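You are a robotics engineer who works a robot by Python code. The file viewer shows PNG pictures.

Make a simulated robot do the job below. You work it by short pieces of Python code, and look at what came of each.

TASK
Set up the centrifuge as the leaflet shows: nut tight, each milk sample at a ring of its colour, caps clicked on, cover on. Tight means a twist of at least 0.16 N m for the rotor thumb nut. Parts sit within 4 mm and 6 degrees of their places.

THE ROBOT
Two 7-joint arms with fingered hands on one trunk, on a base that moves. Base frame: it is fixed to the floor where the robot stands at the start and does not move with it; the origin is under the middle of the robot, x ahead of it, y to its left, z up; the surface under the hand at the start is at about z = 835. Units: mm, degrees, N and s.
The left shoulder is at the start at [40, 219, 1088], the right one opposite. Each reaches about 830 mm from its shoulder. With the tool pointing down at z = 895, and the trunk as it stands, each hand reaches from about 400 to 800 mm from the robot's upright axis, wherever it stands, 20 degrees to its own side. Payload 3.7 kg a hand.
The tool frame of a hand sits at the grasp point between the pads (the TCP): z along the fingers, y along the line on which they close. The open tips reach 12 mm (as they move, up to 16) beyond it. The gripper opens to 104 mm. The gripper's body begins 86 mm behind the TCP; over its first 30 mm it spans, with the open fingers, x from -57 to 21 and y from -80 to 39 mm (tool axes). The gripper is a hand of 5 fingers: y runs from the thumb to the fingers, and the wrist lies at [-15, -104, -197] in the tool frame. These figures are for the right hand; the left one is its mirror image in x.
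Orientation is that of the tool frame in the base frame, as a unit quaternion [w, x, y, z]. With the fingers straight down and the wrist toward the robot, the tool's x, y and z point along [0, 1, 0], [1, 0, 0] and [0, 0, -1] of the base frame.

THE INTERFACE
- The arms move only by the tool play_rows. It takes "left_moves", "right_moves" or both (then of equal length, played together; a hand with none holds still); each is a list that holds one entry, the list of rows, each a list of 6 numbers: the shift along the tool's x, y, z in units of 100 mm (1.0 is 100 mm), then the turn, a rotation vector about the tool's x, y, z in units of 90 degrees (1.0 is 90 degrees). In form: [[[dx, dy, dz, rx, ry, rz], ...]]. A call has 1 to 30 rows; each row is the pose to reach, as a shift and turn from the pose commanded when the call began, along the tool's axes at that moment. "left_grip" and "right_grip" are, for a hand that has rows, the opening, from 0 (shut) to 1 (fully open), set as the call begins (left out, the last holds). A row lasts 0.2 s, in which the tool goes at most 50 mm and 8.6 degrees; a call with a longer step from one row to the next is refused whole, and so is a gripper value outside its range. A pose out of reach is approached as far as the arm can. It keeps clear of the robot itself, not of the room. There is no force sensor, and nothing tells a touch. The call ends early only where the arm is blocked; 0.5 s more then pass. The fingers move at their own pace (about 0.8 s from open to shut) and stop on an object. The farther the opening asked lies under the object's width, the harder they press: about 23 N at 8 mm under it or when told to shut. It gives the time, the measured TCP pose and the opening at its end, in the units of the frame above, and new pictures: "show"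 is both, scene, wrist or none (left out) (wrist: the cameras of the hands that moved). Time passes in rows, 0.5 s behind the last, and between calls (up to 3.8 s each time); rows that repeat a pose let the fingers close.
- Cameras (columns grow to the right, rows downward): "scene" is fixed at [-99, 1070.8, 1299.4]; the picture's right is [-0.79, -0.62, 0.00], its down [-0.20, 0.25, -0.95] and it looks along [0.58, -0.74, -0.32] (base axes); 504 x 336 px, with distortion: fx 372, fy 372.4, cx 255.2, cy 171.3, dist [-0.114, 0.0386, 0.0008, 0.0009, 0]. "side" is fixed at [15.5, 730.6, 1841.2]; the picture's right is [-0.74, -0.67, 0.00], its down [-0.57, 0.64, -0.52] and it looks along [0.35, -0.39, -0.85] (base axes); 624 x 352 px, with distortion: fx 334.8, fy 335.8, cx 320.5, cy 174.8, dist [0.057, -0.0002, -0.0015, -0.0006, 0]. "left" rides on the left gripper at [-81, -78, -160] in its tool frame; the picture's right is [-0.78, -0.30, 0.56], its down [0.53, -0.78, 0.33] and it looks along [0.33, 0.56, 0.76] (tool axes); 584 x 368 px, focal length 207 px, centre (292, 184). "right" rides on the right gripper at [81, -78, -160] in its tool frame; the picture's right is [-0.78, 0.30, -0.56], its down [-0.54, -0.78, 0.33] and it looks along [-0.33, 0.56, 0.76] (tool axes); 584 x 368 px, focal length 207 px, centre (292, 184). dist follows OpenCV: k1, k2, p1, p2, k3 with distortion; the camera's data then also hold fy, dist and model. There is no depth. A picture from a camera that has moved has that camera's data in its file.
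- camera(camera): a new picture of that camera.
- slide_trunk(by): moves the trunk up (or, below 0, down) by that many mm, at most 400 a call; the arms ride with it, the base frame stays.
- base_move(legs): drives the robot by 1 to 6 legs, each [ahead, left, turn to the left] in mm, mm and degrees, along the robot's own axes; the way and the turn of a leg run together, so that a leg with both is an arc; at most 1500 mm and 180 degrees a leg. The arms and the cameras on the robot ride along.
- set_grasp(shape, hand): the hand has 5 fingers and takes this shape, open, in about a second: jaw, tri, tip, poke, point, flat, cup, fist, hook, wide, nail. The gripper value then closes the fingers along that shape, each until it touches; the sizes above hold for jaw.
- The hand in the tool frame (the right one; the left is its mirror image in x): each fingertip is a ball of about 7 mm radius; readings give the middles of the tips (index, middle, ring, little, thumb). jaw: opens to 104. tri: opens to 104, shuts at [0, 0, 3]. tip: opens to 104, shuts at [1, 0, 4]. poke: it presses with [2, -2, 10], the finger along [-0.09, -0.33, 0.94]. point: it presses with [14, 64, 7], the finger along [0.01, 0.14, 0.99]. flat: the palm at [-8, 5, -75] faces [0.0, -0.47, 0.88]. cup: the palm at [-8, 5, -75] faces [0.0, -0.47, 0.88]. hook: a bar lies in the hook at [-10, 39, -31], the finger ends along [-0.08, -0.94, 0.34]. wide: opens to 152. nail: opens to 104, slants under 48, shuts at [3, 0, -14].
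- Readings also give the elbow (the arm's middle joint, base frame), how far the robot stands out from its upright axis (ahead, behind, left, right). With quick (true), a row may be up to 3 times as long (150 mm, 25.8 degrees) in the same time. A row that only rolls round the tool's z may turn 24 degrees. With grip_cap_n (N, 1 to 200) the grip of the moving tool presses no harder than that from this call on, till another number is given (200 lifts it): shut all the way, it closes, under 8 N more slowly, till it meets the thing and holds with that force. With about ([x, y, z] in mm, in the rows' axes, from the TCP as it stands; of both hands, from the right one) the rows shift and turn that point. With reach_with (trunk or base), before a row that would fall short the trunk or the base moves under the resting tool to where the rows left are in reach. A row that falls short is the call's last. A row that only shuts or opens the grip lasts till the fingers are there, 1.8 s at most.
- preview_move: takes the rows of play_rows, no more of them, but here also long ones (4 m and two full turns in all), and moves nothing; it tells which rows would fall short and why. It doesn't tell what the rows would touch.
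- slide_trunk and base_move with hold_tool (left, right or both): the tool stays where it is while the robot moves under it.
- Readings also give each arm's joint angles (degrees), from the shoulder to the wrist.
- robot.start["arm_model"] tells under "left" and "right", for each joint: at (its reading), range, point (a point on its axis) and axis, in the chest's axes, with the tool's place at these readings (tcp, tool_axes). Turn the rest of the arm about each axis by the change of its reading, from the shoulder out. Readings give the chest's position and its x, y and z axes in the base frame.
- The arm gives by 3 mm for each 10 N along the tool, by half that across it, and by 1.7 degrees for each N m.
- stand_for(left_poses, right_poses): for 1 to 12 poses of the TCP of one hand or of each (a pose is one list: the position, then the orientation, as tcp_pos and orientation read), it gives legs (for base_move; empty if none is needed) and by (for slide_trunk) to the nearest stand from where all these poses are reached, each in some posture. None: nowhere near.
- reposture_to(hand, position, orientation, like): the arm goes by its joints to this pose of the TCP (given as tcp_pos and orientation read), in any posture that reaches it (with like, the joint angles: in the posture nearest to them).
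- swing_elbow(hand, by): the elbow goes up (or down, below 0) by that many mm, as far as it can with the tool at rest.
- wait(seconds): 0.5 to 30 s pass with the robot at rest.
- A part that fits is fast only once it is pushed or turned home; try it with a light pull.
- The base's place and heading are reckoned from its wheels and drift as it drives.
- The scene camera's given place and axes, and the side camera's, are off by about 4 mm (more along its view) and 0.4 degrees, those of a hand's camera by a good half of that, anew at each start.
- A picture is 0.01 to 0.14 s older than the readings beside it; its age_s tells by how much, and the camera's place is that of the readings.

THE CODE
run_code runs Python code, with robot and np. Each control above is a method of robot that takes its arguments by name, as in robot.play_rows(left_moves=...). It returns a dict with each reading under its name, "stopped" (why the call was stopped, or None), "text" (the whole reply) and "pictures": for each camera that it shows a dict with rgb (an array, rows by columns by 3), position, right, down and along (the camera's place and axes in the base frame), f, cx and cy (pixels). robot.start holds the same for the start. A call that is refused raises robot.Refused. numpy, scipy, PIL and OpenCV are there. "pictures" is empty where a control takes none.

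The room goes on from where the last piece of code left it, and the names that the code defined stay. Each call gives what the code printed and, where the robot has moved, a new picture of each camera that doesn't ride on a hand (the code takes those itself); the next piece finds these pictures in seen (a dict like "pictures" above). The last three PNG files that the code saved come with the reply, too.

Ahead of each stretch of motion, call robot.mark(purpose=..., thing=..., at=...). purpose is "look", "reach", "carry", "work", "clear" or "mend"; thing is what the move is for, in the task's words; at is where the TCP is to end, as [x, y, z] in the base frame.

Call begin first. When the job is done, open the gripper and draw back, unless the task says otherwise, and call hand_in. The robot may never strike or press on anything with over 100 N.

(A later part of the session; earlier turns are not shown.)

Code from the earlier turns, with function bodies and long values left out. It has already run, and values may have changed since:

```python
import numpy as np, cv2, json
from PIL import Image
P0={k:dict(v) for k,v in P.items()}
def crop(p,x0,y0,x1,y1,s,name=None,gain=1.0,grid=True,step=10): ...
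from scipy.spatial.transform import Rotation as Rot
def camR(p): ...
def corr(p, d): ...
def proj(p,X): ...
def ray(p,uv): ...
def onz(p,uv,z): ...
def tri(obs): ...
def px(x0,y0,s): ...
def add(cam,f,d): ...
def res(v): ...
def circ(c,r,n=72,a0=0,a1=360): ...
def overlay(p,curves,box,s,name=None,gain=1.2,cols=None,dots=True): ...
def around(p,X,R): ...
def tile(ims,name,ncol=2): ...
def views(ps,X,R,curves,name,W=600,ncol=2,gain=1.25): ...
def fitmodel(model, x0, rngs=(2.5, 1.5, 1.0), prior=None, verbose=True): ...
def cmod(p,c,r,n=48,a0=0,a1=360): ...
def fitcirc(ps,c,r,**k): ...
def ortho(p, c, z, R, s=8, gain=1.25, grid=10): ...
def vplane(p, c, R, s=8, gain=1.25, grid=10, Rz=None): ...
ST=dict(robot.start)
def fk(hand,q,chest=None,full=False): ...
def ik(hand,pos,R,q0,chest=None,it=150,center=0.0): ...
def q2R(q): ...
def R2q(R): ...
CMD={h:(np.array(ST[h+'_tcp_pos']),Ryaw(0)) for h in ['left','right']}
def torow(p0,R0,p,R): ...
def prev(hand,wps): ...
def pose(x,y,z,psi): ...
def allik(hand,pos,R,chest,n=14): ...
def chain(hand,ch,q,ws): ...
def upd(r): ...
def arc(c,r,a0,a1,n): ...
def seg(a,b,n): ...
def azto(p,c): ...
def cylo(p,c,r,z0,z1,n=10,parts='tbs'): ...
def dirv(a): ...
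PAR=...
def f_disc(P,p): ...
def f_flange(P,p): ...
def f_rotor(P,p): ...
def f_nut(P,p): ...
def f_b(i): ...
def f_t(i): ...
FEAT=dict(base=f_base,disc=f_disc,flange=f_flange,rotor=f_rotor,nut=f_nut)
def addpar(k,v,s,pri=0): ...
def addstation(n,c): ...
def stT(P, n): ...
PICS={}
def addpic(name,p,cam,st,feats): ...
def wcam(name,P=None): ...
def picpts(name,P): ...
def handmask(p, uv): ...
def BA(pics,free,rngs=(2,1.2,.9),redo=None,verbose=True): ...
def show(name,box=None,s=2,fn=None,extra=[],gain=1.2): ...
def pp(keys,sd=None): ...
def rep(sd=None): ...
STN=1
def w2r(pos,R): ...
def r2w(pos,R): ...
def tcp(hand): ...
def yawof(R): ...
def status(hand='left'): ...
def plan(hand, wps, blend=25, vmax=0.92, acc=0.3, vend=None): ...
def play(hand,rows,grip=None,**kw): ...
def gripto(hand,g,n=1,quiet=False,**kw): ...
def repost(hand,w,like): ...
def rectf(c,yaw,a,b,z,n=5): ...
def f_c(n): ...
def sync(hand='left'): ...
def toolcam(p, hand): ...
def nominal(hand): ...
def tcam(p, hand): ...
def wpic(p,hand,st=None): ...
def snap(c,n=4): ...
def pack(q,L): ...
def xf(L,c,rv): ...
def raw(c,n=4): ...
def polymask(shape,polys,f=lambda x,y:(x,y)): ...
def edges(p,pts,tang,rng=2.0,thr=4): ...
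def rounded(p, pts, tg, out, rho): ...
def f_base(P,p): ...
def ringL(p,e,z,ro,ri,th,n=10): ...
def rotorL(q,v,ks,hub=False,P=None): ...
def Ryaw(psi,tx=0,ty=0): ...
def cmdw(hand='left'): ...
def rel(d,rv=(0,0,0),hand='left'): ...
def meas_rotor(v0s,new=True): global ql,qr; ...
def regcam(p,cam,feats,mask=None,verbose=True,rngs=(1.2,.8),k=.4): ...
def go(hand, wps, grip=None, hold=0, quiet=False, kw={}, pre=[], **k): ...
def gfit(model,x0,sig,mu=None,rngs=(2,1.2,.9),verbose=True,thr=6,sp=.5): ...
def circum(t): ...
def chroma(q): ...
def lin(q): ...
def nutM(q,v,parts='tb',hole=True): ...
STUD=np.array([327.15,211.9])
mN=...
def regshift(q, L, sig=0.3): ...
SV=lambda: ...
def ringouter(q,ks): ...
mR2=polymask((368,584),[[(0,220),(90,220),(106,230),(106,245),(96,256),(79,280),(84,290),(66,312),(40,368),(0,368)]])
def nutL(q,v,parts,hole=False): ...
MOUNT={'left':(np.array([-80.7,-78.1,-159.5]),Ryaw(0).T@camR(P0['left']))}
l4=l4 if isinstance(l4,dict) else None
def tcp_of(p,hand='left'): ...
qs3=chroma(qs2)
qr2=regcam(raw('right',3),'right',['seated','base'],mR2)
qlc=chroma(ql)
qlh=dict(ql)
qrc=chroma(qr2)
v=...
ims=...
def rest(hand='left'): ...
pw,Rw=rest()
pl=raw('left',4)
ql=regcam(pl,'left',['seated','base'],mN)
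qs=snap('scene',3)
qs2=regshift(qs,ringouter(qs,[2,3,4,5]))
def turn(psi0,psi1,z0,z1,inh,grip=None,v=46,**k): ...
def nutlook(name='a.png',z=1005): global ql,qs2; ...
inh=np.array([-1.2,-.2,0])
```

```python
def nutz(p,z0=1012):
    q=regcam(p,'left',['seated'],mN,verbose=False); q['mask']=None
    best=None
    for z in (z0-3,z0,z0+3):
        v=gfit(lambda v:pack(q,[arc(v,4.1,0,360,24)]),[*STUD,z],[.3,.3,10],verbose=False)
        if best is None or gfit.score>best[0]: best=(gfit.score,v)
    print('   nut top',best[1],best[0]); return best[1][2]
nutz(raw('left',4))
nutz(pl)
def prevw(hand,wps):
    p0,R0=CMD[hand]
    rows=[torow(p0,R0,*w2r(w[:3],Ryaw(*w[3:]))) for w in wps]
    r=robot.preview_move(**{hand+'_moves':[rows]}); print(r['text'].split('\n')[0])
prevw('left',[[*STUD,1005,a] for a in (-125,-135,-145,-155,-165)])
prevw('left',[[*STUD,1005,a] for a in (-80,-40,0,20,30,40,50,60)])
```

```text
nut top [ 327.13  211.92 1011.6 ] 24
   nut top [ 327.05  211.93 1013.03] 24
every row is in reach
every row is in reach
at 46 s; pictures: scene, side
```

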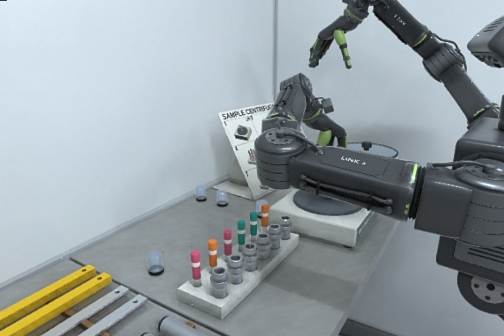

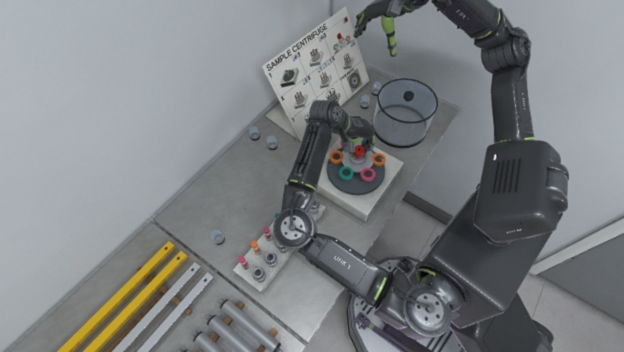

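```python
def spin(dpsi,shift,grip,lead=2,vmax=19,hand='left'):
    # open, shift a little, then only roll about the tool axis
    p0,R0=CMD[hand];Rs,_=stT(PAR,STN); s=list(R0.T@Rs.T@np.array(shift,float)/100)
    n=int(np.ceil(abs(dpsi)/vmax))+2; w=np.minimum(1,np.minimum(np.arange(1,n+1),np.arange(n,0,-1))/3.); a=np.cumsum(w)/w.sum()*dpsi
    rows=[s+[0,0,0]]*lead+[s+[0,0,-x/90] for x in a]
    r=play(hand,[[float(x) for x in r] for r in rows],grip); print(len(rows),'rows',end=' '); status(hand)
inh=np.array([-1.1,-.3,0])
turn(-115,-145,1003.5,1005,inh)
g=STUD-(Ryaw(40)@inh)[:2]; c=cmdw()[0]
spin(185,[g[0]-c[0],g[1]-c[1],1005.3-c[2]],.47,lead=1)
rest(); zn=nutz(raw('left',4),1011)
ql=snap('left',3); qs2=corr(snap('scene',3),[0,0,0,.1,-.01,0])
tile([crop(ql,252,182,352,282,6,None,1.5),vplane(qs2,[*STUD,1005],30,10,grid=5)],'a.png')
```

```text
7 rows t 47.8 left tcp [ 326.07  211.49 1005.6 ] yaw -144.6 zaxis [-0.1   0.05] | cmd [ 327.54  210.83 1005.  ] yaw -145.0 w 21.9 stopped None
   tips [[-8.0, 18.4, 3.7], [9.4, 17.4, 2.3], [24.9, -4.6, -66.4], [37.2, -4.9, -70.9], [-0.3, -21.3, 2.9]] q [  94.    2.  -72.   61.  122. -102.  -76.]
13 rows t 50.9 left tcp [ 326.68  213.59 1005.7 ] yaw 40.2 zaxis [-0.1   0.05] | cmd [ 326.67  212.94 1005.3 ] yaw 40.0 w 49.7 stopped None
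   tips [[-8.5, 32.3, 3.6], [8.7, 32.2, 4.1], [24.7, -6.6, -56.0], [36.0, -8.0, -61.9], [0.4, -33.1, 2.3]] q [ 118.   -5.  -97.   88.   90. -106.  128.]
   at rest [ 327.22  212.48 1006.23] yaw 40.2 minus cmd [ 0.55 -0.45  0.93]
   nut top [ 327.06  211.88 1012.78] 24
at 51 s; pictures: scene, side, a.png
```

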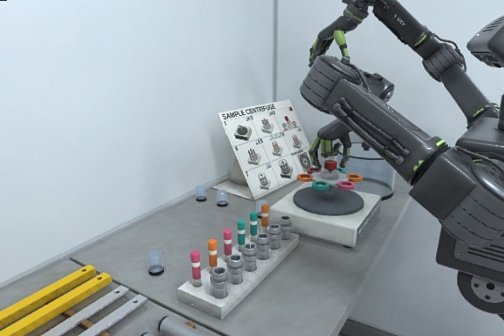

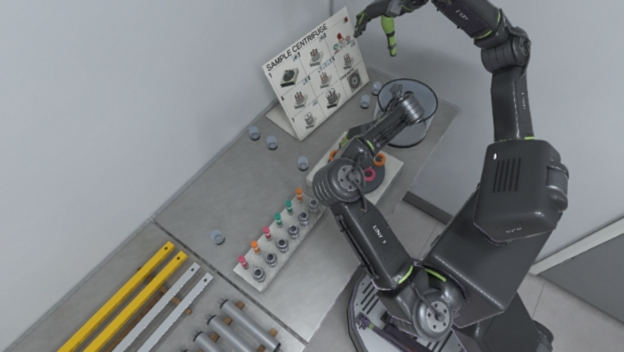

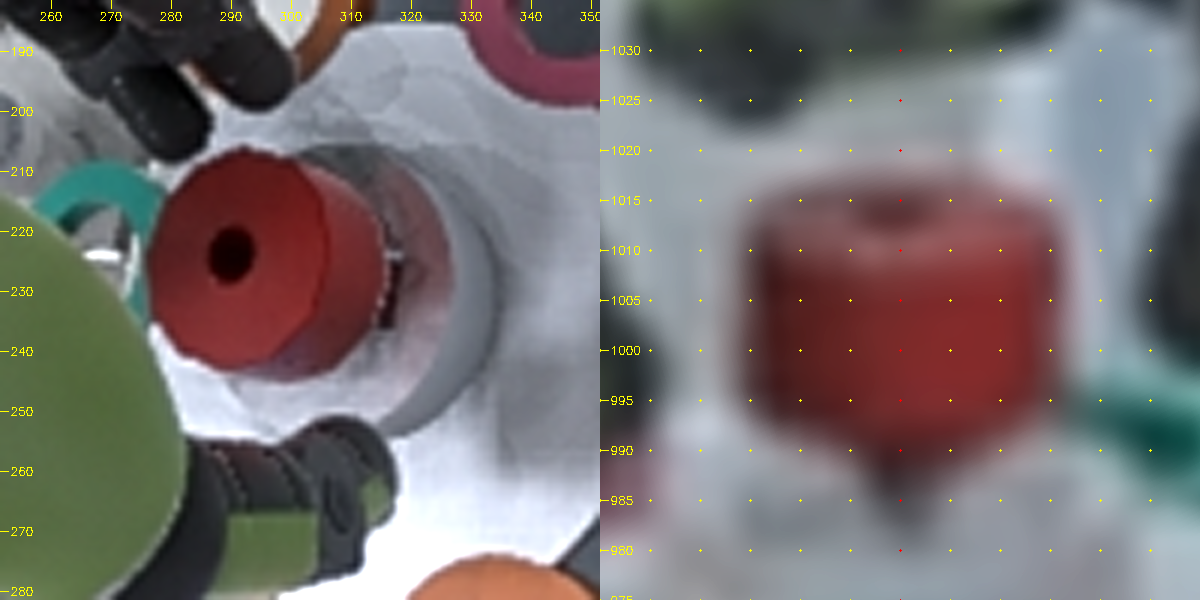

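```python
crop(PICS['l5']['p'],100,142,200,202,12,'a.png',1.4,grid=False)
pl=raw('left',12); ql=regcam(pl,'left',['seated','base'],mN); ql['mask']=None
def polyL(q,v,N=12):
    # 12-gon nut: v= x,y,ztop,tx,ty,phase,R,H
    L=[arc([0,0,0],4.1,0,360,24)]; az,_=azto(q,v[:2])
    for k in range(N):
        a0=v[5]+360/N*k;a1=a0+360/N
        L.append(seg([*(v[6]*dirv(a0)),0],[*(v[6]*dirv(a1)),0],4))
        if np.cos(np.radians(np.round(polyL.ph)+360/N*(k+.5)-az))>.3: L.append(seg([*(v[6]*dirv(a0)),-v[7]],[*(v[6]*dirv(a1)),-v[7]],4))
    return pack(q,xf(L,v[:3],[v[3],v[4],0]))
out=[]
for ph in range(0,30,5):
    polyL.ph=ph
    v=gfit(lambda v:polyL(ql,v),[*STUD,1012.8,0,0,ph,16.8,18],[.4,.4,5,3,3,10,.5,.3],verbose=False); out.append((gfit.score,ph,v,gfit.sd))
out.sort(key=lambda t:-t[0]); print(out[0]);print(out[1])
polyL.ph=out[0][1];v=out[0][2]
overlay(ql,[polyL(ql,v)[0][1]],(268,198,338,258),16,'b.png',1.6)
qs2=corr(snap('scene',10),[0,0,0,.1,-.01,0]); qd=snap('side',5)
Image.fromarray(vplane(qs2,[*STUD,995],45,10,grid=5,Rz=35)).save('c.png')
```

```text
reg left [ 0.53 -0.11  0.56 -0.01 -0.03  0.03] 185 0.12
(69, 25, array([ 327.06,  211.83, 1012.55,   -1.68,   -0.7 ,   15.53,   16.94,   18.03]), array([0.1 , 0.39, 0.56, 0.72, 0.77, 2.34, 0.11, 0.27]))
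(68, 5, array([ 327.04,  211.84, 1012.62,   -1.74,   -0.36,   12.68,   16.83,   18.06]), array([0.1 , 0.39, 0.55, 0.69, 0.78, 2.23, 0.11, 0.27]))
at 51 s; pictures: a.png, b.png, c.png
```

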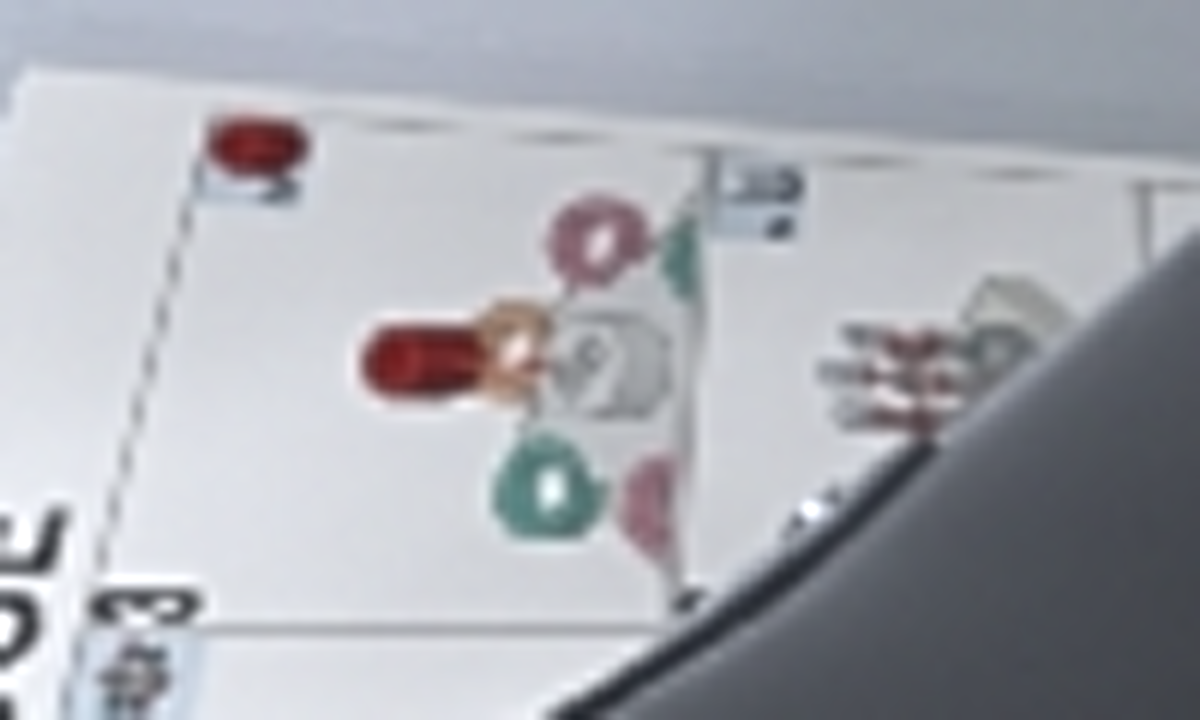

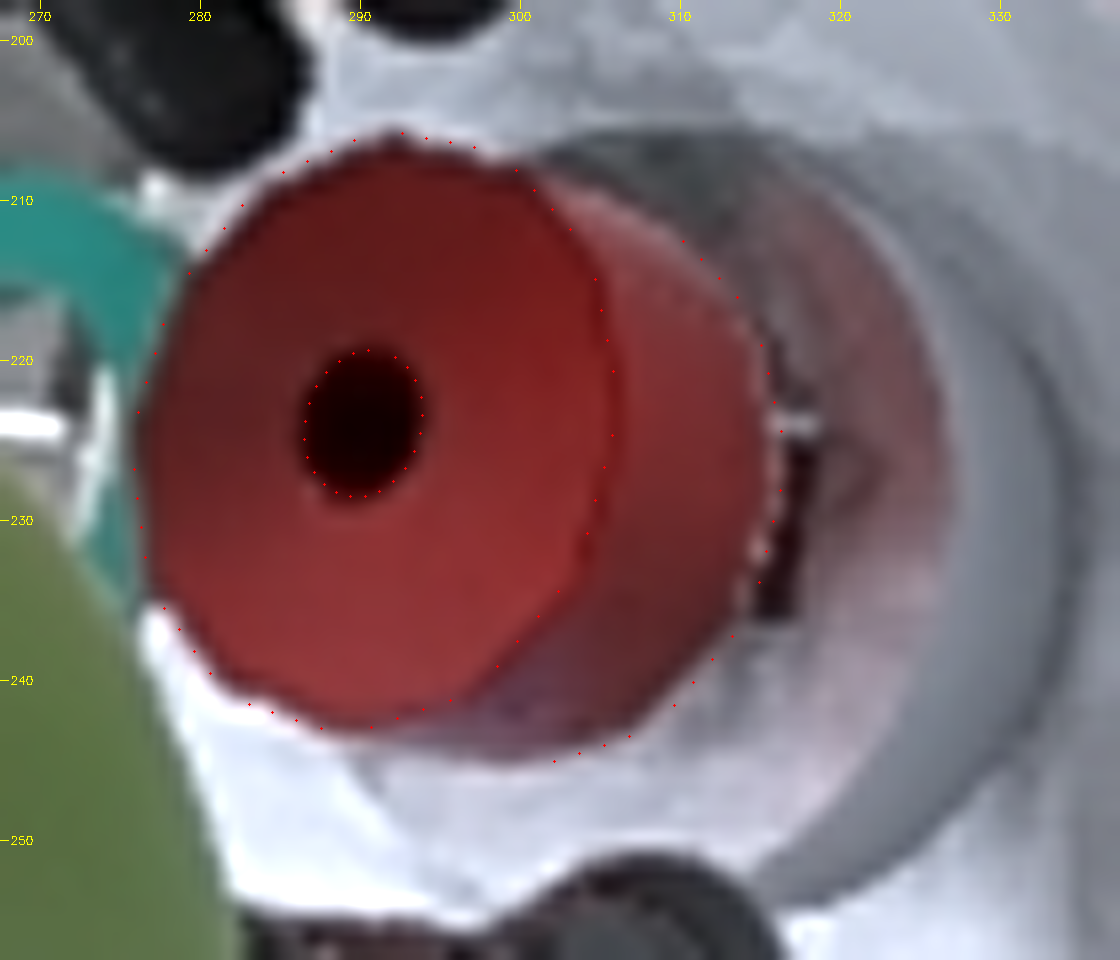

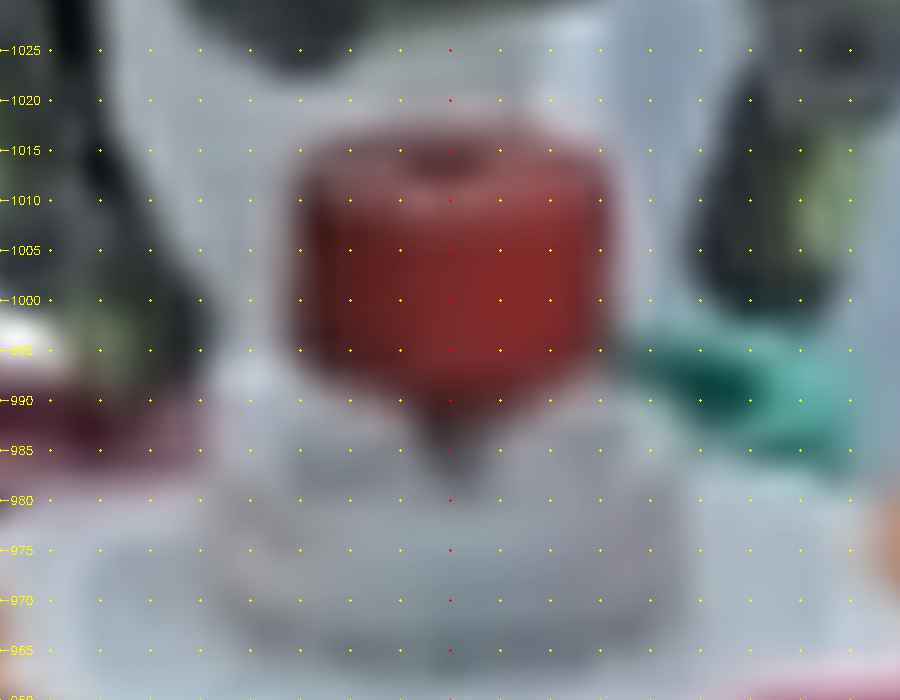

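```python
gripto('left',0.0,1)
turn(40,-145,1003.5,1002.3,inh)
rest(); nutz(raw('left',3),1011)
g=STUD-(Ryaw(40)@inh)[:2]; c=cmdw()[0]
spin(185,[g[0]-c[0],g[1]-c[1],1004.5-c[2]],.47,lead=1)
rest(); zn=nutz(raw('left',4),1011)
ql=snap('left',3); qs2=corr(snap('scene',3),[0,0,0,.1,-.01,0])
tile([crop(ql,252,182,352,282,6,None,1.5),vplane(qs2,[*STUD,1005],30,10,grid=5)],'a.png')
```

```text
t 52.8 left tcp [ 326.28  214.09 1005.4 ] yaw 40.1 zaxis [-0.1   0.05] | cmd [ 326.67  212.94 1005.3 ] yaw 40.0 w 23.7 stopped None
   tips [[-8.8, 18.2, 4.4], [8.4, 17.9, 2.6], [24.0, -7.2, -61.2], [35.4, -8.1, -65.8], [1.1, -21.9, 2.7]] q [ 118.   -5.  -97.   89.   90. -106.  128.]
26 rows t 58.4 left tcp [ 327.37  211.39 1003.3 ] yaw -145.2 zaxis [0. 0.] | cmd [ 327.54  210.83 1002.3 ] yaw -145.0 w 20.4 stopped None
   tips [[-10.3, 18.0, 4.4], [8.9, 16.9, 3.4], [25.1, -3.2, -65.4], [37.0, -6.6, -71.4], [0.1, -20.9, 3.4]] q [  94.    2.  -72.   61.  122. -101.  -76.]
   at rest [ 327.9   211.67 1004.18] yaw -145.3 minus cmd [0.37 0.84 1.88]
   nut top [ 327.07  211.94 1009.15] 22
13 rows t 61.5 left tcp [ 326.57  212.69 1004.9 ] yaw 40.2 zaxis [ 0.21 -0.1 ] | cmd [ 326.67  212.94 1004.5 ] yaw 40.0 w 49.6 stopped None
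   tips [[-8.9, 31.4, 4.1], [8.4, 30.8, 3.8], [24.8, -7.1, -55.9], [37.4, -7.6, -62.3], [-0.1, -32.2, 2.6]] q [ 118.   -5.  -96.   89.   90. -106.  129.]
   at rest [ 327.93  212.86 1004.6 ] yaw 40.1 minus cmd [ 1.26 -0.08  0.1 ]
   nut top [ 327.13  211.9  1011.8 ] 23
at 61 s; pictures: scene, side, a.png
```

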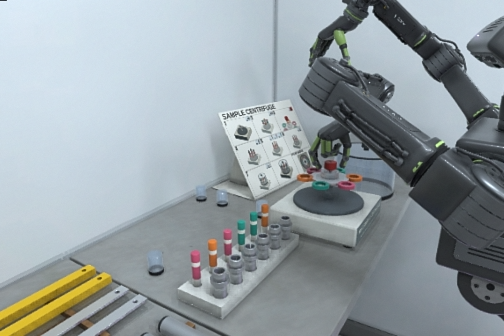

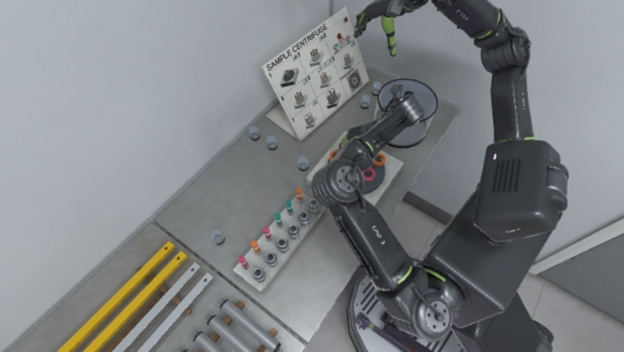

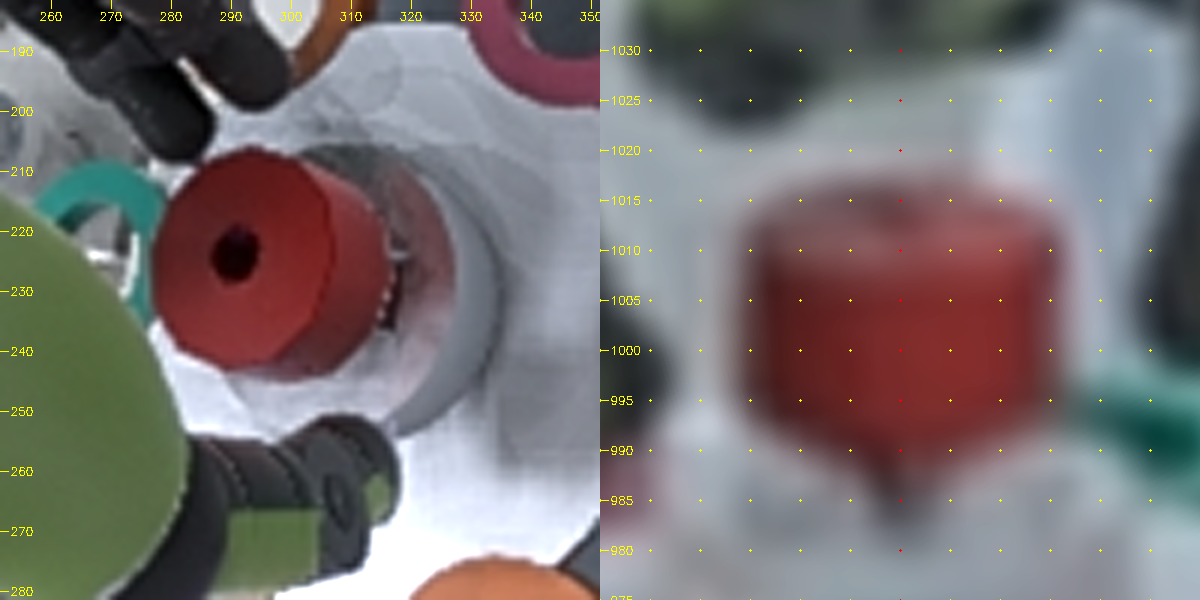

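```python
def rolls(dpsi,vmax):
    n=int(np.ceil(abs(dpsi)/vmax))+2; w=np.minimum(1,np.minimum(np.arange(1,n+1),np.arange(n,0,-1))/3.); return np.cumsum(w)/w.sum()*dpsi
def rollabout(dpsi,dz,grip,first,vmax,ab=(-1.1,-.3,0.),hand='left',centre=None,**kw):
    p0,R0=CMD[hand]; ab=np.array(ab,float); Rs,_=stT(PAR,STN)
    sh=np.array([0,0,dz],float)
    if centre is not None:
        pw,Rw=cmdw(hand); sh[:2]=centre-(pw+Rw@ab)[:2]
    s=list(R0.T@Rs.T@sh/100)
    rows=([[0.]*6] if first else [])+[s+[0,0,0]]+[s+[0,0,-x/90] for x in rolls(dpsi,vmax)]
    rows=[[float(x) for x in r] for r in rows]
    r=upd(robot.play_rows(**{hand+'_moves':[rows],hand+'_grip':float(grip)},about=[float(x) for x in ab],**kw))
    e=np.array(rows[-1]); R1=R0@Rot.from_rotvec(np.radians(e[3:]*90)).as_matrix()
    CMD[hand]=(p0+R0@ab+R0@e[:3]*100-R1@ab,R1)
    if r['stopped'] or 'short' in r['text']: print('!!!',r['text'])
    print(len(rows),'rows',end=' '); status(hand)
def look2():
    ql=snap('left',3); qs2=corr(snap('scene',3),[0,0,0,.1,-.01,0])
    return [crop(ql,252,182,352,282,5,None,1.5),vplane(qs2,[*STUD,1000],25,10,grid=5)]
ims=[]
rollabout(-195,-1.5,0.0,True,15,centre=STUD)
rest(); nutz(raw('left',3),1009)
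rollabout(200,.7,.40,False,20,centre=STUD)
rest(); nutz(raw('left',3),1011); ims+=look2()
tile(ims,'a.png')
```

```text
17 rows t 66.2 left tcp [ 327.87  212.39 1003.6 ] yaw -154.7 zaxis [-0.57 -0.04] | cmd [ 327.34  210.78 1003.  ] yaw -155.0 w 22.1 stopped None
   tips [[-9.9, 19.1, 4.1], [9.2, 18.5, 3.1], [25.0, -4.8, -64.6], [37.0, -5.2, -71.3], [-1.3, -21.0, 3.6]] q [  97.   -2.  -77.   54.  127. -106.  -87.]
   at rest [ 327.45  212.21 1004.2 ] yaw -154.9 minus cmd [0.11 1.43 1.2 ]
   nut top [ 326.96  211.98 1011.27] 24
13 rows t 69.9 left tcp [ 325.77  213.19 1003.7 ] yaw 45.3 zaxis [0.15 0.06] | cmd [ 326.58  212.89 1003.7 ] yaw 45.0 w 41.8 stopped None
   tips [[-8.7, 27.8, 4.8], [9.0, 27.7, 3.6], [25.3, -6.9, -55.4], [35.8, -7.3, -61.8], [0.3, -29.6, 2.8]] q [ 120.   -7. -100.   86.   94. -106.  132.]
   at rest [ 327.74  212.27 1003.62] yaw 45.2 minus cmd [ 1.16 -0.62 -0.08]
   nut top [ 327.04  211.87 1011.29] 23
at 70 s; pictures: scene, side, a.png
```

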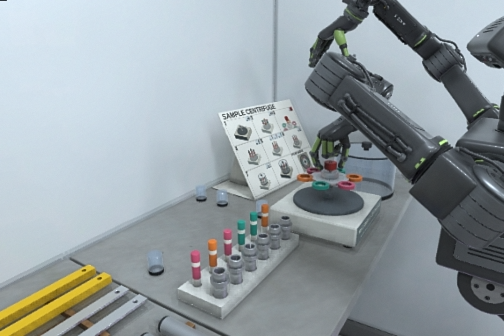

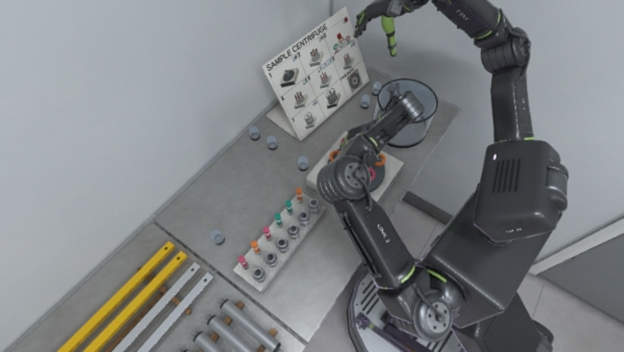

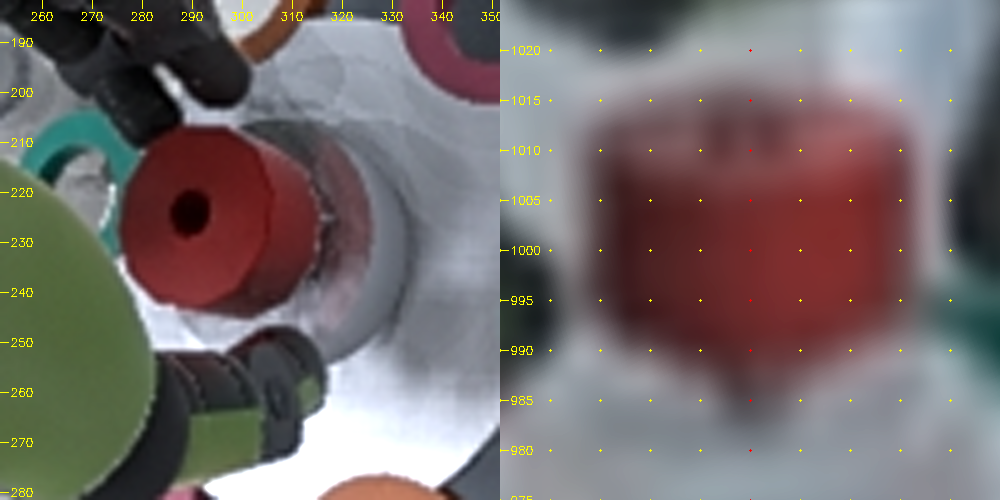

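```python
ims=[];ZN=[1012.78,1011.8,1011.29]
def cycle():
    rollabout(-200,-1.0,0.0,True,16,centre=STUD)
    rollabout(200,.3,.40,False,21,centre=STUD)
    z=nutz(raw('left',3),ZN[-1]-.7); ZN.append(z); return z
for i in range(4):
    z=cycle()
    if i%2: ims+=look2()
    if ZN[-2]-z<.05 and ZN[-3]-z<.5: break
print(np.array(ZN)); tile(ims,'a.png')
```

```text
17 rows t 74.6 left tcp [ 326.17  213.09 1002.2 ] yaw -154.9 zaxis [-0.09 -0.35] | cmd [ 327.34  210.78 1002.7 ] yaw -155.0 w 21.4 stopped None
   tips [[-9.9, 17.5, 4.0], [9.7, 18.4, 3.1], [24.8, -4.9, -65.0], [36.2, -4.5, -70.8], [-2.4, -20.0, 3.5]] q [  96.   -1.  -76.   56.  126. -106.  -87.]
13 rows t 78.3 left tcp [ 325.87  213.39 1004.6 ] yaw 45.0 zaxis [ 0.06 -0.15] | cmd [ 326.58  212.89 1003.  ] yaw 45.0 w 42.6 stopped None
   tips [[-8.0, 27.9, 3.8], [8.4, 28.4, 4.0], [25.1, -7.3, -55.5], [35.6, -8.3, -62.3], [-0.1, -28.2, 2.7]] q [ 120.   -7.  -99.   86.   94. -106.  132.]
   nut top [ 327.31  211.88 1009.76] 22
17 rows t 82.9 left tcp [ 328.77  210.88 1003.5 ] yaw -154.9 zaxis [-0.44 -0.26] | cmd [ 327.34  210.78 1002.  ] yaw -155.0 w 21.7 stopped None
   tips [[-9.2, 18.7, 4.9], [8.3, 16.8, 3.6], [25.4, -3.7, -65.4], [36.8, -6.7, -70.5], [-1.1, -20.1, 2.8]] q [  95.   -2.  -74.   55.  124. -107.  -87.]
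13 rows t 86.7 left tcp [ 326.98  214.09 1003.3 ] yaw 45.2 zaxis [0.15 0.06] | cmd [ 326.58  212.89 1002.3 ] yaw 45.0 w 41.7 stopped None
   tips [[-9.4, 27.6, 4.1], [9.1, 27.5, 4.1], [24.8, -6.6, -55.5], [36.4, -8.4, -61.9], [-0.6, -28.5, 3.1]] q [ 120.   -7.  -99.   86.   94. -106.  132.]
   nut top [ 327.04  211.87 1010.69] 24
17 rows t 91.3 left tcp [ 325.67  212.19 1001.6 ] yaw -155.0 zaxis [-0.12 -0.19] | cmd [ 327.34  210.78 1001.3 ] yaw -155.0 w 22.2 stopped None
   tips [[-9.4, 17.1, 3.1], [10.0, 19.0, 3.9], [25.2, -5.4, -65.0], [37.2, -6.9, -69.8], [0.4, -20.9, 1.9]] q [  96.   -1.  -76.   55.  126. -106.  -87.]
13 rows t 95.1 left tcp [ 325.78  213.59 1002.4 ] yaw 45.3 zaxis [0.19 0.17] | cmd [ 326.58  212.89 1001.6 ] yaw 45.0 w 42.7 stopped None
   tips [[-8.5, 27.4, 3.6], [7.6, 28.1, 5.1], [24.9, -6.7, -55.7], [35.8, -8.0, -63.2], [0.4, -29.4, 2.9]] q [ 120.   -7. -100.   86.   94. -106.  132.]
   nut top [ 327.1   211.9  1009.48] 23
17 rows t 99.9 left tcp [ 327.17  210.19 1001.6 ] yaw -155.2 zaxis [-0.22 -0.13] | cmd [ 327.34  210.78 1000.6 ] yaw -155.0 w 22.1 stopped None
   tips [[-8.7, 19.3, 3.1], [7.7, 16.6, 3.2], [25.3, -5.0, -65.0], [37.2, -6.0, -69.4], [-0.4, -20.5, 3.3]] q [  96.   -2.  -76.   55.  126. -107.  -87.]
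13 rows t 103.6 left tcp [ 326.48  213.69 1000.9 ] yaw 45.3 zaxis [0.24 0.27] | cmd [ 326.58  212.89 1000.9 ] yaw 45.0 w 42.6 stopped None
   tips [[-9.2, 27.4, 3.7], [7.8, 28.9, 3.8], [24.6, -7.6, -54.7], [36.6, -7.9, -61.6], [-0.6, -28.6, 2.7]] q [ 120.   -7.  -99.   86.   93. -106.  132.]
   nut top [ 327.04  211.89 1008.54] 24
[1012.78 1011.8  1011.29 1009.76 1010.69 1009.48 1008.54]
at 104 s; pictures: scene, side, a.png
```

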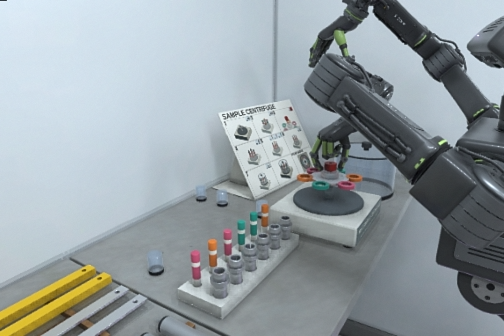

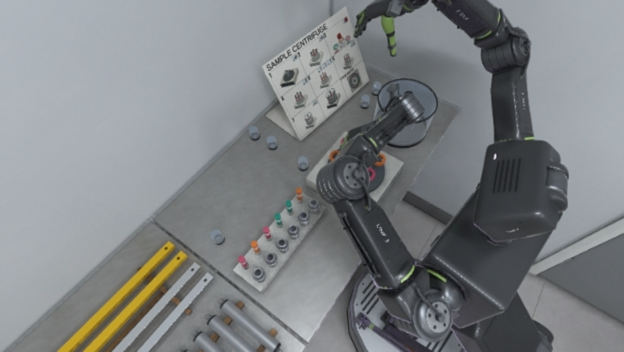

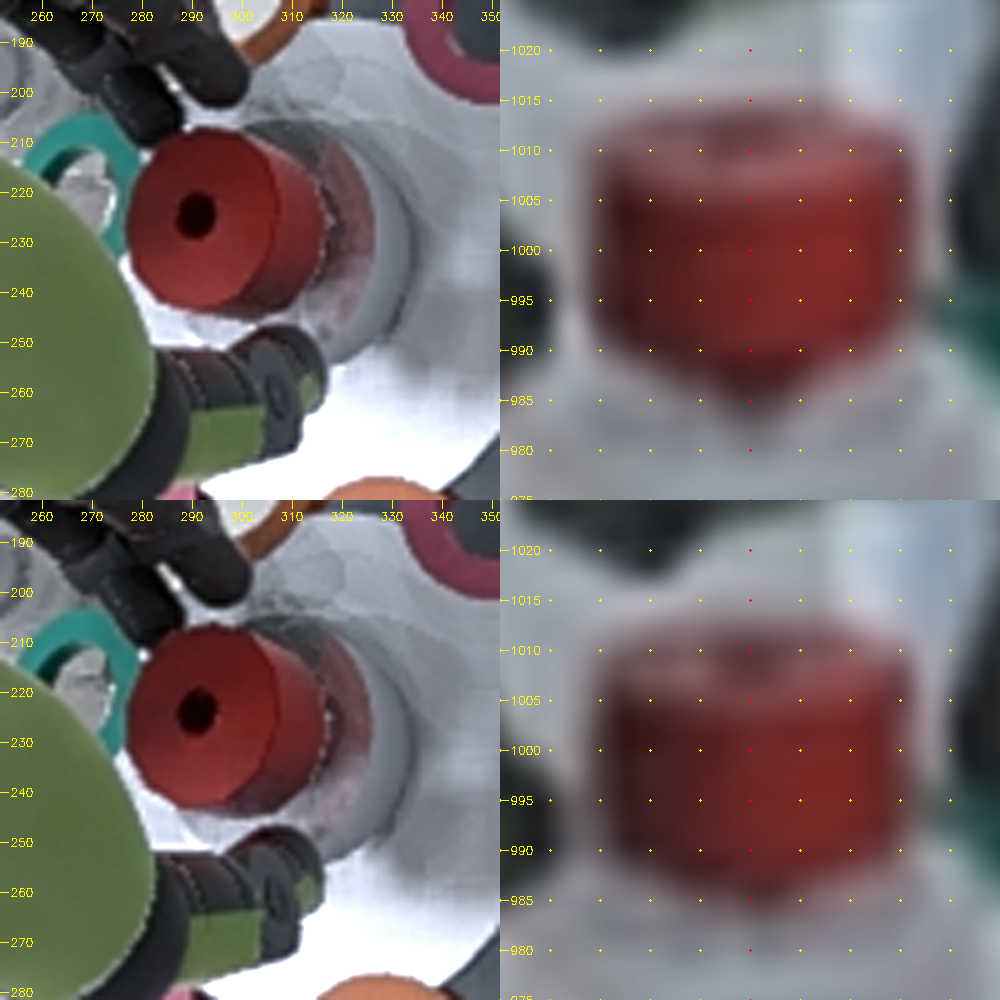

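```python
def nutphase(p,z):
    q=regcam(p,'left',['seated'],mN,verbose=False); q['mask']=None
    v=gfit(lambda v:pack(q,[arc(v,4.1,0,360,24)]),[*STUD,z],[.3,.3,10],verbose=False)
    az,_=azto(q,v[:2]); a=np.linspace(az+75,az+285,85); 
    pts,tg=v+16.6*np.stack([np.cos(np.radians(a)),np.sin(np.radians(a)),0*a],1),np.stack([-np.sin(np.radians(a)),np.cos(np.radians(a)),0*a],1)
    e,n,ok=edges(q,pts,tg,1.3,8); X=onz(q,e,v[2]); r=np.hypot(*(X[:,:2]-v[:2]).T); th=np.arctan2(X[:,1]-v[1],X[:,0]-v[0])
    A=np.stack([np.ones_like(th),np.cos(th),np.sin(th),np.cos(2*th),np.sin(2*th),np.cos(12*th),np.sin(12*th)],1)[ok]; r=r[ok]; w=np.ones(len(r))
    for i in range(5):
        c=np.linalg.lstsq(A*w[:,None],r*w,rcond=None)[0]; w=1/np.sqrt(1+((A@c-r)/.2)**2)
    ph=np.degrees(np.arctan2(c[6],c[5]))/12%30
    print('   z %.2f phase %.1f amp %.2f'%(v[2],ph,np.hypot(c[5],c[6]))); return v[2],ph
PH=[nutphase(raw('left',6),1008.5)]
ims=[]
def cycle():
    rollabout(-200,-1.0,0.0,True,16,centre=STUD)
    rollabout(200,.3,.40,False,21,centre=STUD)
    rest(); PH.append(nutphase(raw('left',5),PH[-1][0]-.7))
for i in range(5):
    cycle()
    if i in(2,4): ims+=look2()
print(np.array(PH)); tile(ims,'a.png')
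```

```text
z 1008.49 phase 13.8 amp 0.25
17 rows t 108.3 left tcp [327.56 200.49 999.4 ] yaw -154.8 zaxis [-0.26 -1.05] | cmd [327.34 210.78 999.9 ] yaw -155.0 w 11.9 stopped None
   tips [[-7.7, 15.0, 3.6], [9.1, 2.9, -1.9], [25.3, -3.7, -66.2], [37.2, -5.4, -69.6], [8.9, -5.8, -1.9]] q [  96.   -2.  -76.   55.  126. -105.  -87.]
13 rows t 112.0 left tcp [ 327.07  213.39 1001.  ] yaw 45.0 zaxis [0.3  0.12] | cmd [ 326.58  212.89 1000.2 ] yaw 45.0 w 43.1 stopped None
   tips [[-9.5, 27.5, 3.7], [9.5, 27.7, 4.1], [24.2, -7.2, -56.3], [35.3, -7.7, -61.9], [0.0, -29.0, 2.7]] q [ 119.   -7.  -99.   87.   93. -106.  132.]
   at rest [ 327.31  214.83 1001.36] yaw 44.8 minus cmd [0.73 1.94 1.16]
   z 1008.58 phase 25.8 amp 0.17
17 rows t 116.7 left tcp [ 325.76  200.29 1001.1 ] yaw -154.6 zaxis [-0.2  -0.96] | cmd [327.34 210.78 999.2 ] yaw -155.0 w 1.5 stopped None
   tips [[-0.8, 13.2, 5.3], [10.3, -12.2, -5.9], [24.8, -3.7, -64.5], [37.0, -6.4, -70.3], [-12.1, 18.3, -10.5]] q [  96.   -2.  -76.   55.  127. -105.  -87.]
13 rows t 121.0 left tcp [326.37 212.99 999.3 ] yaw 45.1 zaxis [-0.06  0.15] | cmd [326.58 212.89 999.5 ] yaw 45.0 w 43.4 stopped None
   tips [[-8.0, 27.5, 4.1], [8.0, 28.0, 4.4], [25.0, -7.3, -55.6], [36.3, -7.7, -62.0], [0.2, -29.2, 3.3]] q [ 119.   -7.  -99.   86.   93. -106.  132.]
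   at rest [327.37 213.47 999.93] yaw 45.0 minus cmd [0.78 0.58 0.43]
   z 1008.35 phase 25.2 amp 0.28
17 rows t 125.7 left tcp [ 326.06  199.19 1001.8 ] yaw -154.4 zaxis [-0.2  -0.96] | cmd [327.34 210.78 998.5 ] yaw -155.0 w 0.8 stopped None
   tips [[-8.6, 13.5, 5.2], [9.9, -10.7, -4.7], [24.7, -5.0, -65.2], [36.7, -5.1, -69.9], [-16.9, 16.9, -9.7]] q [  96.   -2.  -76.   55.  126. -105.  -87.]
13 rows t 129.6 left tcp [325.47 212.79 999.5 ] yaw 45.1 zaxis [0.09 0.21] | cmd [326.58 212.89 998.8 ] yaw 45.0 w 43.8 stopped None
   tips [[-9.1, 28.5, 3.4], [9.1, 27.8, 3.6], [24.9, -7.1, -55.6], [35.7, -8.3, -62.1], [-0.1, -29.5, 2.7]] q [ 119.   -7.  -99.   87.   93. -106.  132.]
   at rest [ 327.15  213.72 1000.2 ] yaw 44.8 minus cmd [0.57 0.83 1.4 ]
   z 1009.48 phase 24.8 amp 0.21
17 rows t 134.3 left tcp [ 325.96  200.79 1000.3 ] yaw -154.6 zaxis [-0.14 -0.86] | cmd [327.34 210.78 997.8 ] yaw -155.0 w 3.7 stopped None
   tips [[-7.8, 15.1, 5.2], [9.7, -9.4, -4.5], [25.8, -3.7, -66.3], [37.8, -4.7, -71.1], [-16.0, 16.3, -10.5]] q [  95.   -2.  -74.   55.  124. -106.  -87.]
13 rows t 138.2 left tcp [326.57 212.39 997.1 ] yaw 45.0 zaxis [-0.21  0.09] | cmd [326.58 212.89 998.1 ] yaw 45.0 w 41.9 stopped None
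   tips [[-9.3, 28.9, 4.1], [9.3, 28.5, 4.3], [25.4, -7.0, -55.9], [35.8, -8.7, -62.4], [0.2, -28.5, 3.4]] q [ 118.   -7.  -99.   86.   93. -106.  132.]
   at rest [329.11 212.25 997.53] yaw 45.0 minus cmd [ 2.53 -0.64 -0.57]
   z 1007.06 phase 26.8 amp 0.17
17 rows t 142.9 left tcp [323.06 199.99 998.6 ] yaw -154.9 zaxis [ 0.08 -0.73] | cmd [327.34 210.78 997.1 ] yaw -155.0 w 3.7 stopped None
   tips [[-6.3, 12.3, 5.2], [7.7, 3.1, -0.6], [25.0, -5.6, -66.2], [36.7, -6.6, -69.7], [-15.8, 14.6, -9.6]] q [  96.   -2.  -77.   56.  126. -105.  -87.]
13 rows t 147.0 left tcp [325.27 212.99 997.5 ] yaw 44.9 zaxis [-0.09 -0.21] | cmd [326.58 212.89 997.4 ] yaw 45.0 w 43.5 stopped None
   tips [[-8.6, 27.6, 3.8], [8.3, 28.4, 3.7], [25.3, -7.7, -55.0], [35.7, -7.6, -61.8], [-0.1, -29.3, 3.0]] q [ 118.   -7.  -99.   87.   93. -106.  132.]
   at rest [328.76 212.7  997.29] yaw 44.7 minus cmd [ 2.18 -0.19 -0.11]
   z 1008.12 phase 20.4 amp 0.30
[[1008.49   13.84]
 [1008.58   25.79]
 [1008.35   25.25]
 [1009.48   24.75]
 [1007.06   26.79]
 [1008.12   20.42]]
at 147 s; pictures: scene, side, a.png
```

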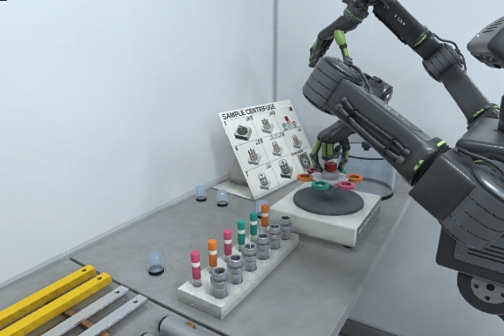

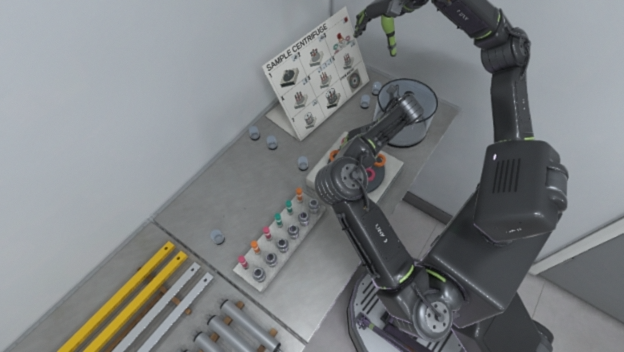

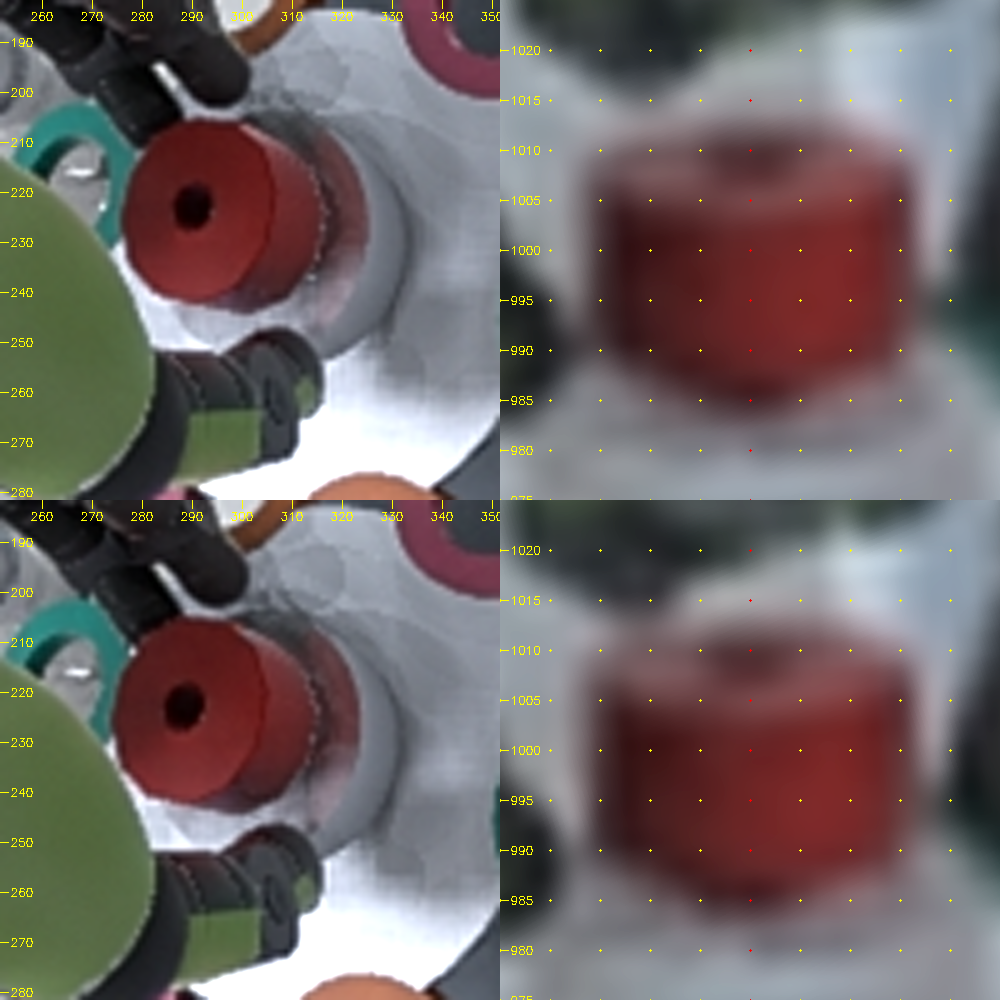

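```python
qd=snap('side',4); qs=snap('scene',6); qs2=corr(qs,[0,0,0,.1,-.01,0])
pr=raw('right',3); qr=wpic(pr,'right'); pl=raw('left',6); ql=wpic(pl,'left')
def allpts(q,feats): return pack(q,[x for f in feats for x in FEAT[f](PAR,q)])[0][1]
a=overlay(qd,[allpts(qd,['base','seated'])],(295,120,415,230),6)
b=overlay(qs2,[allpts(qs2,['base','seated'])],(265,150,385,255),6)
c=overlay(qr,[allpts(qr,['base','seated'])],(0,170,200,368),3.4)
d=overlay(ql,[allpts(ql,['base','seated'])],(240,100,540,368),2.4)
tile([a,b,c,d],'a.png')
tile([vplane(qs2,[*STUD,990],35,10,grid=5,Rz=30),vplane(wcam('sc0'),[584.5,693,845],35,10,grid=5,Rz=30)],'b.png')
```

```text
at 147 s; pictures: a.png, b.png
```

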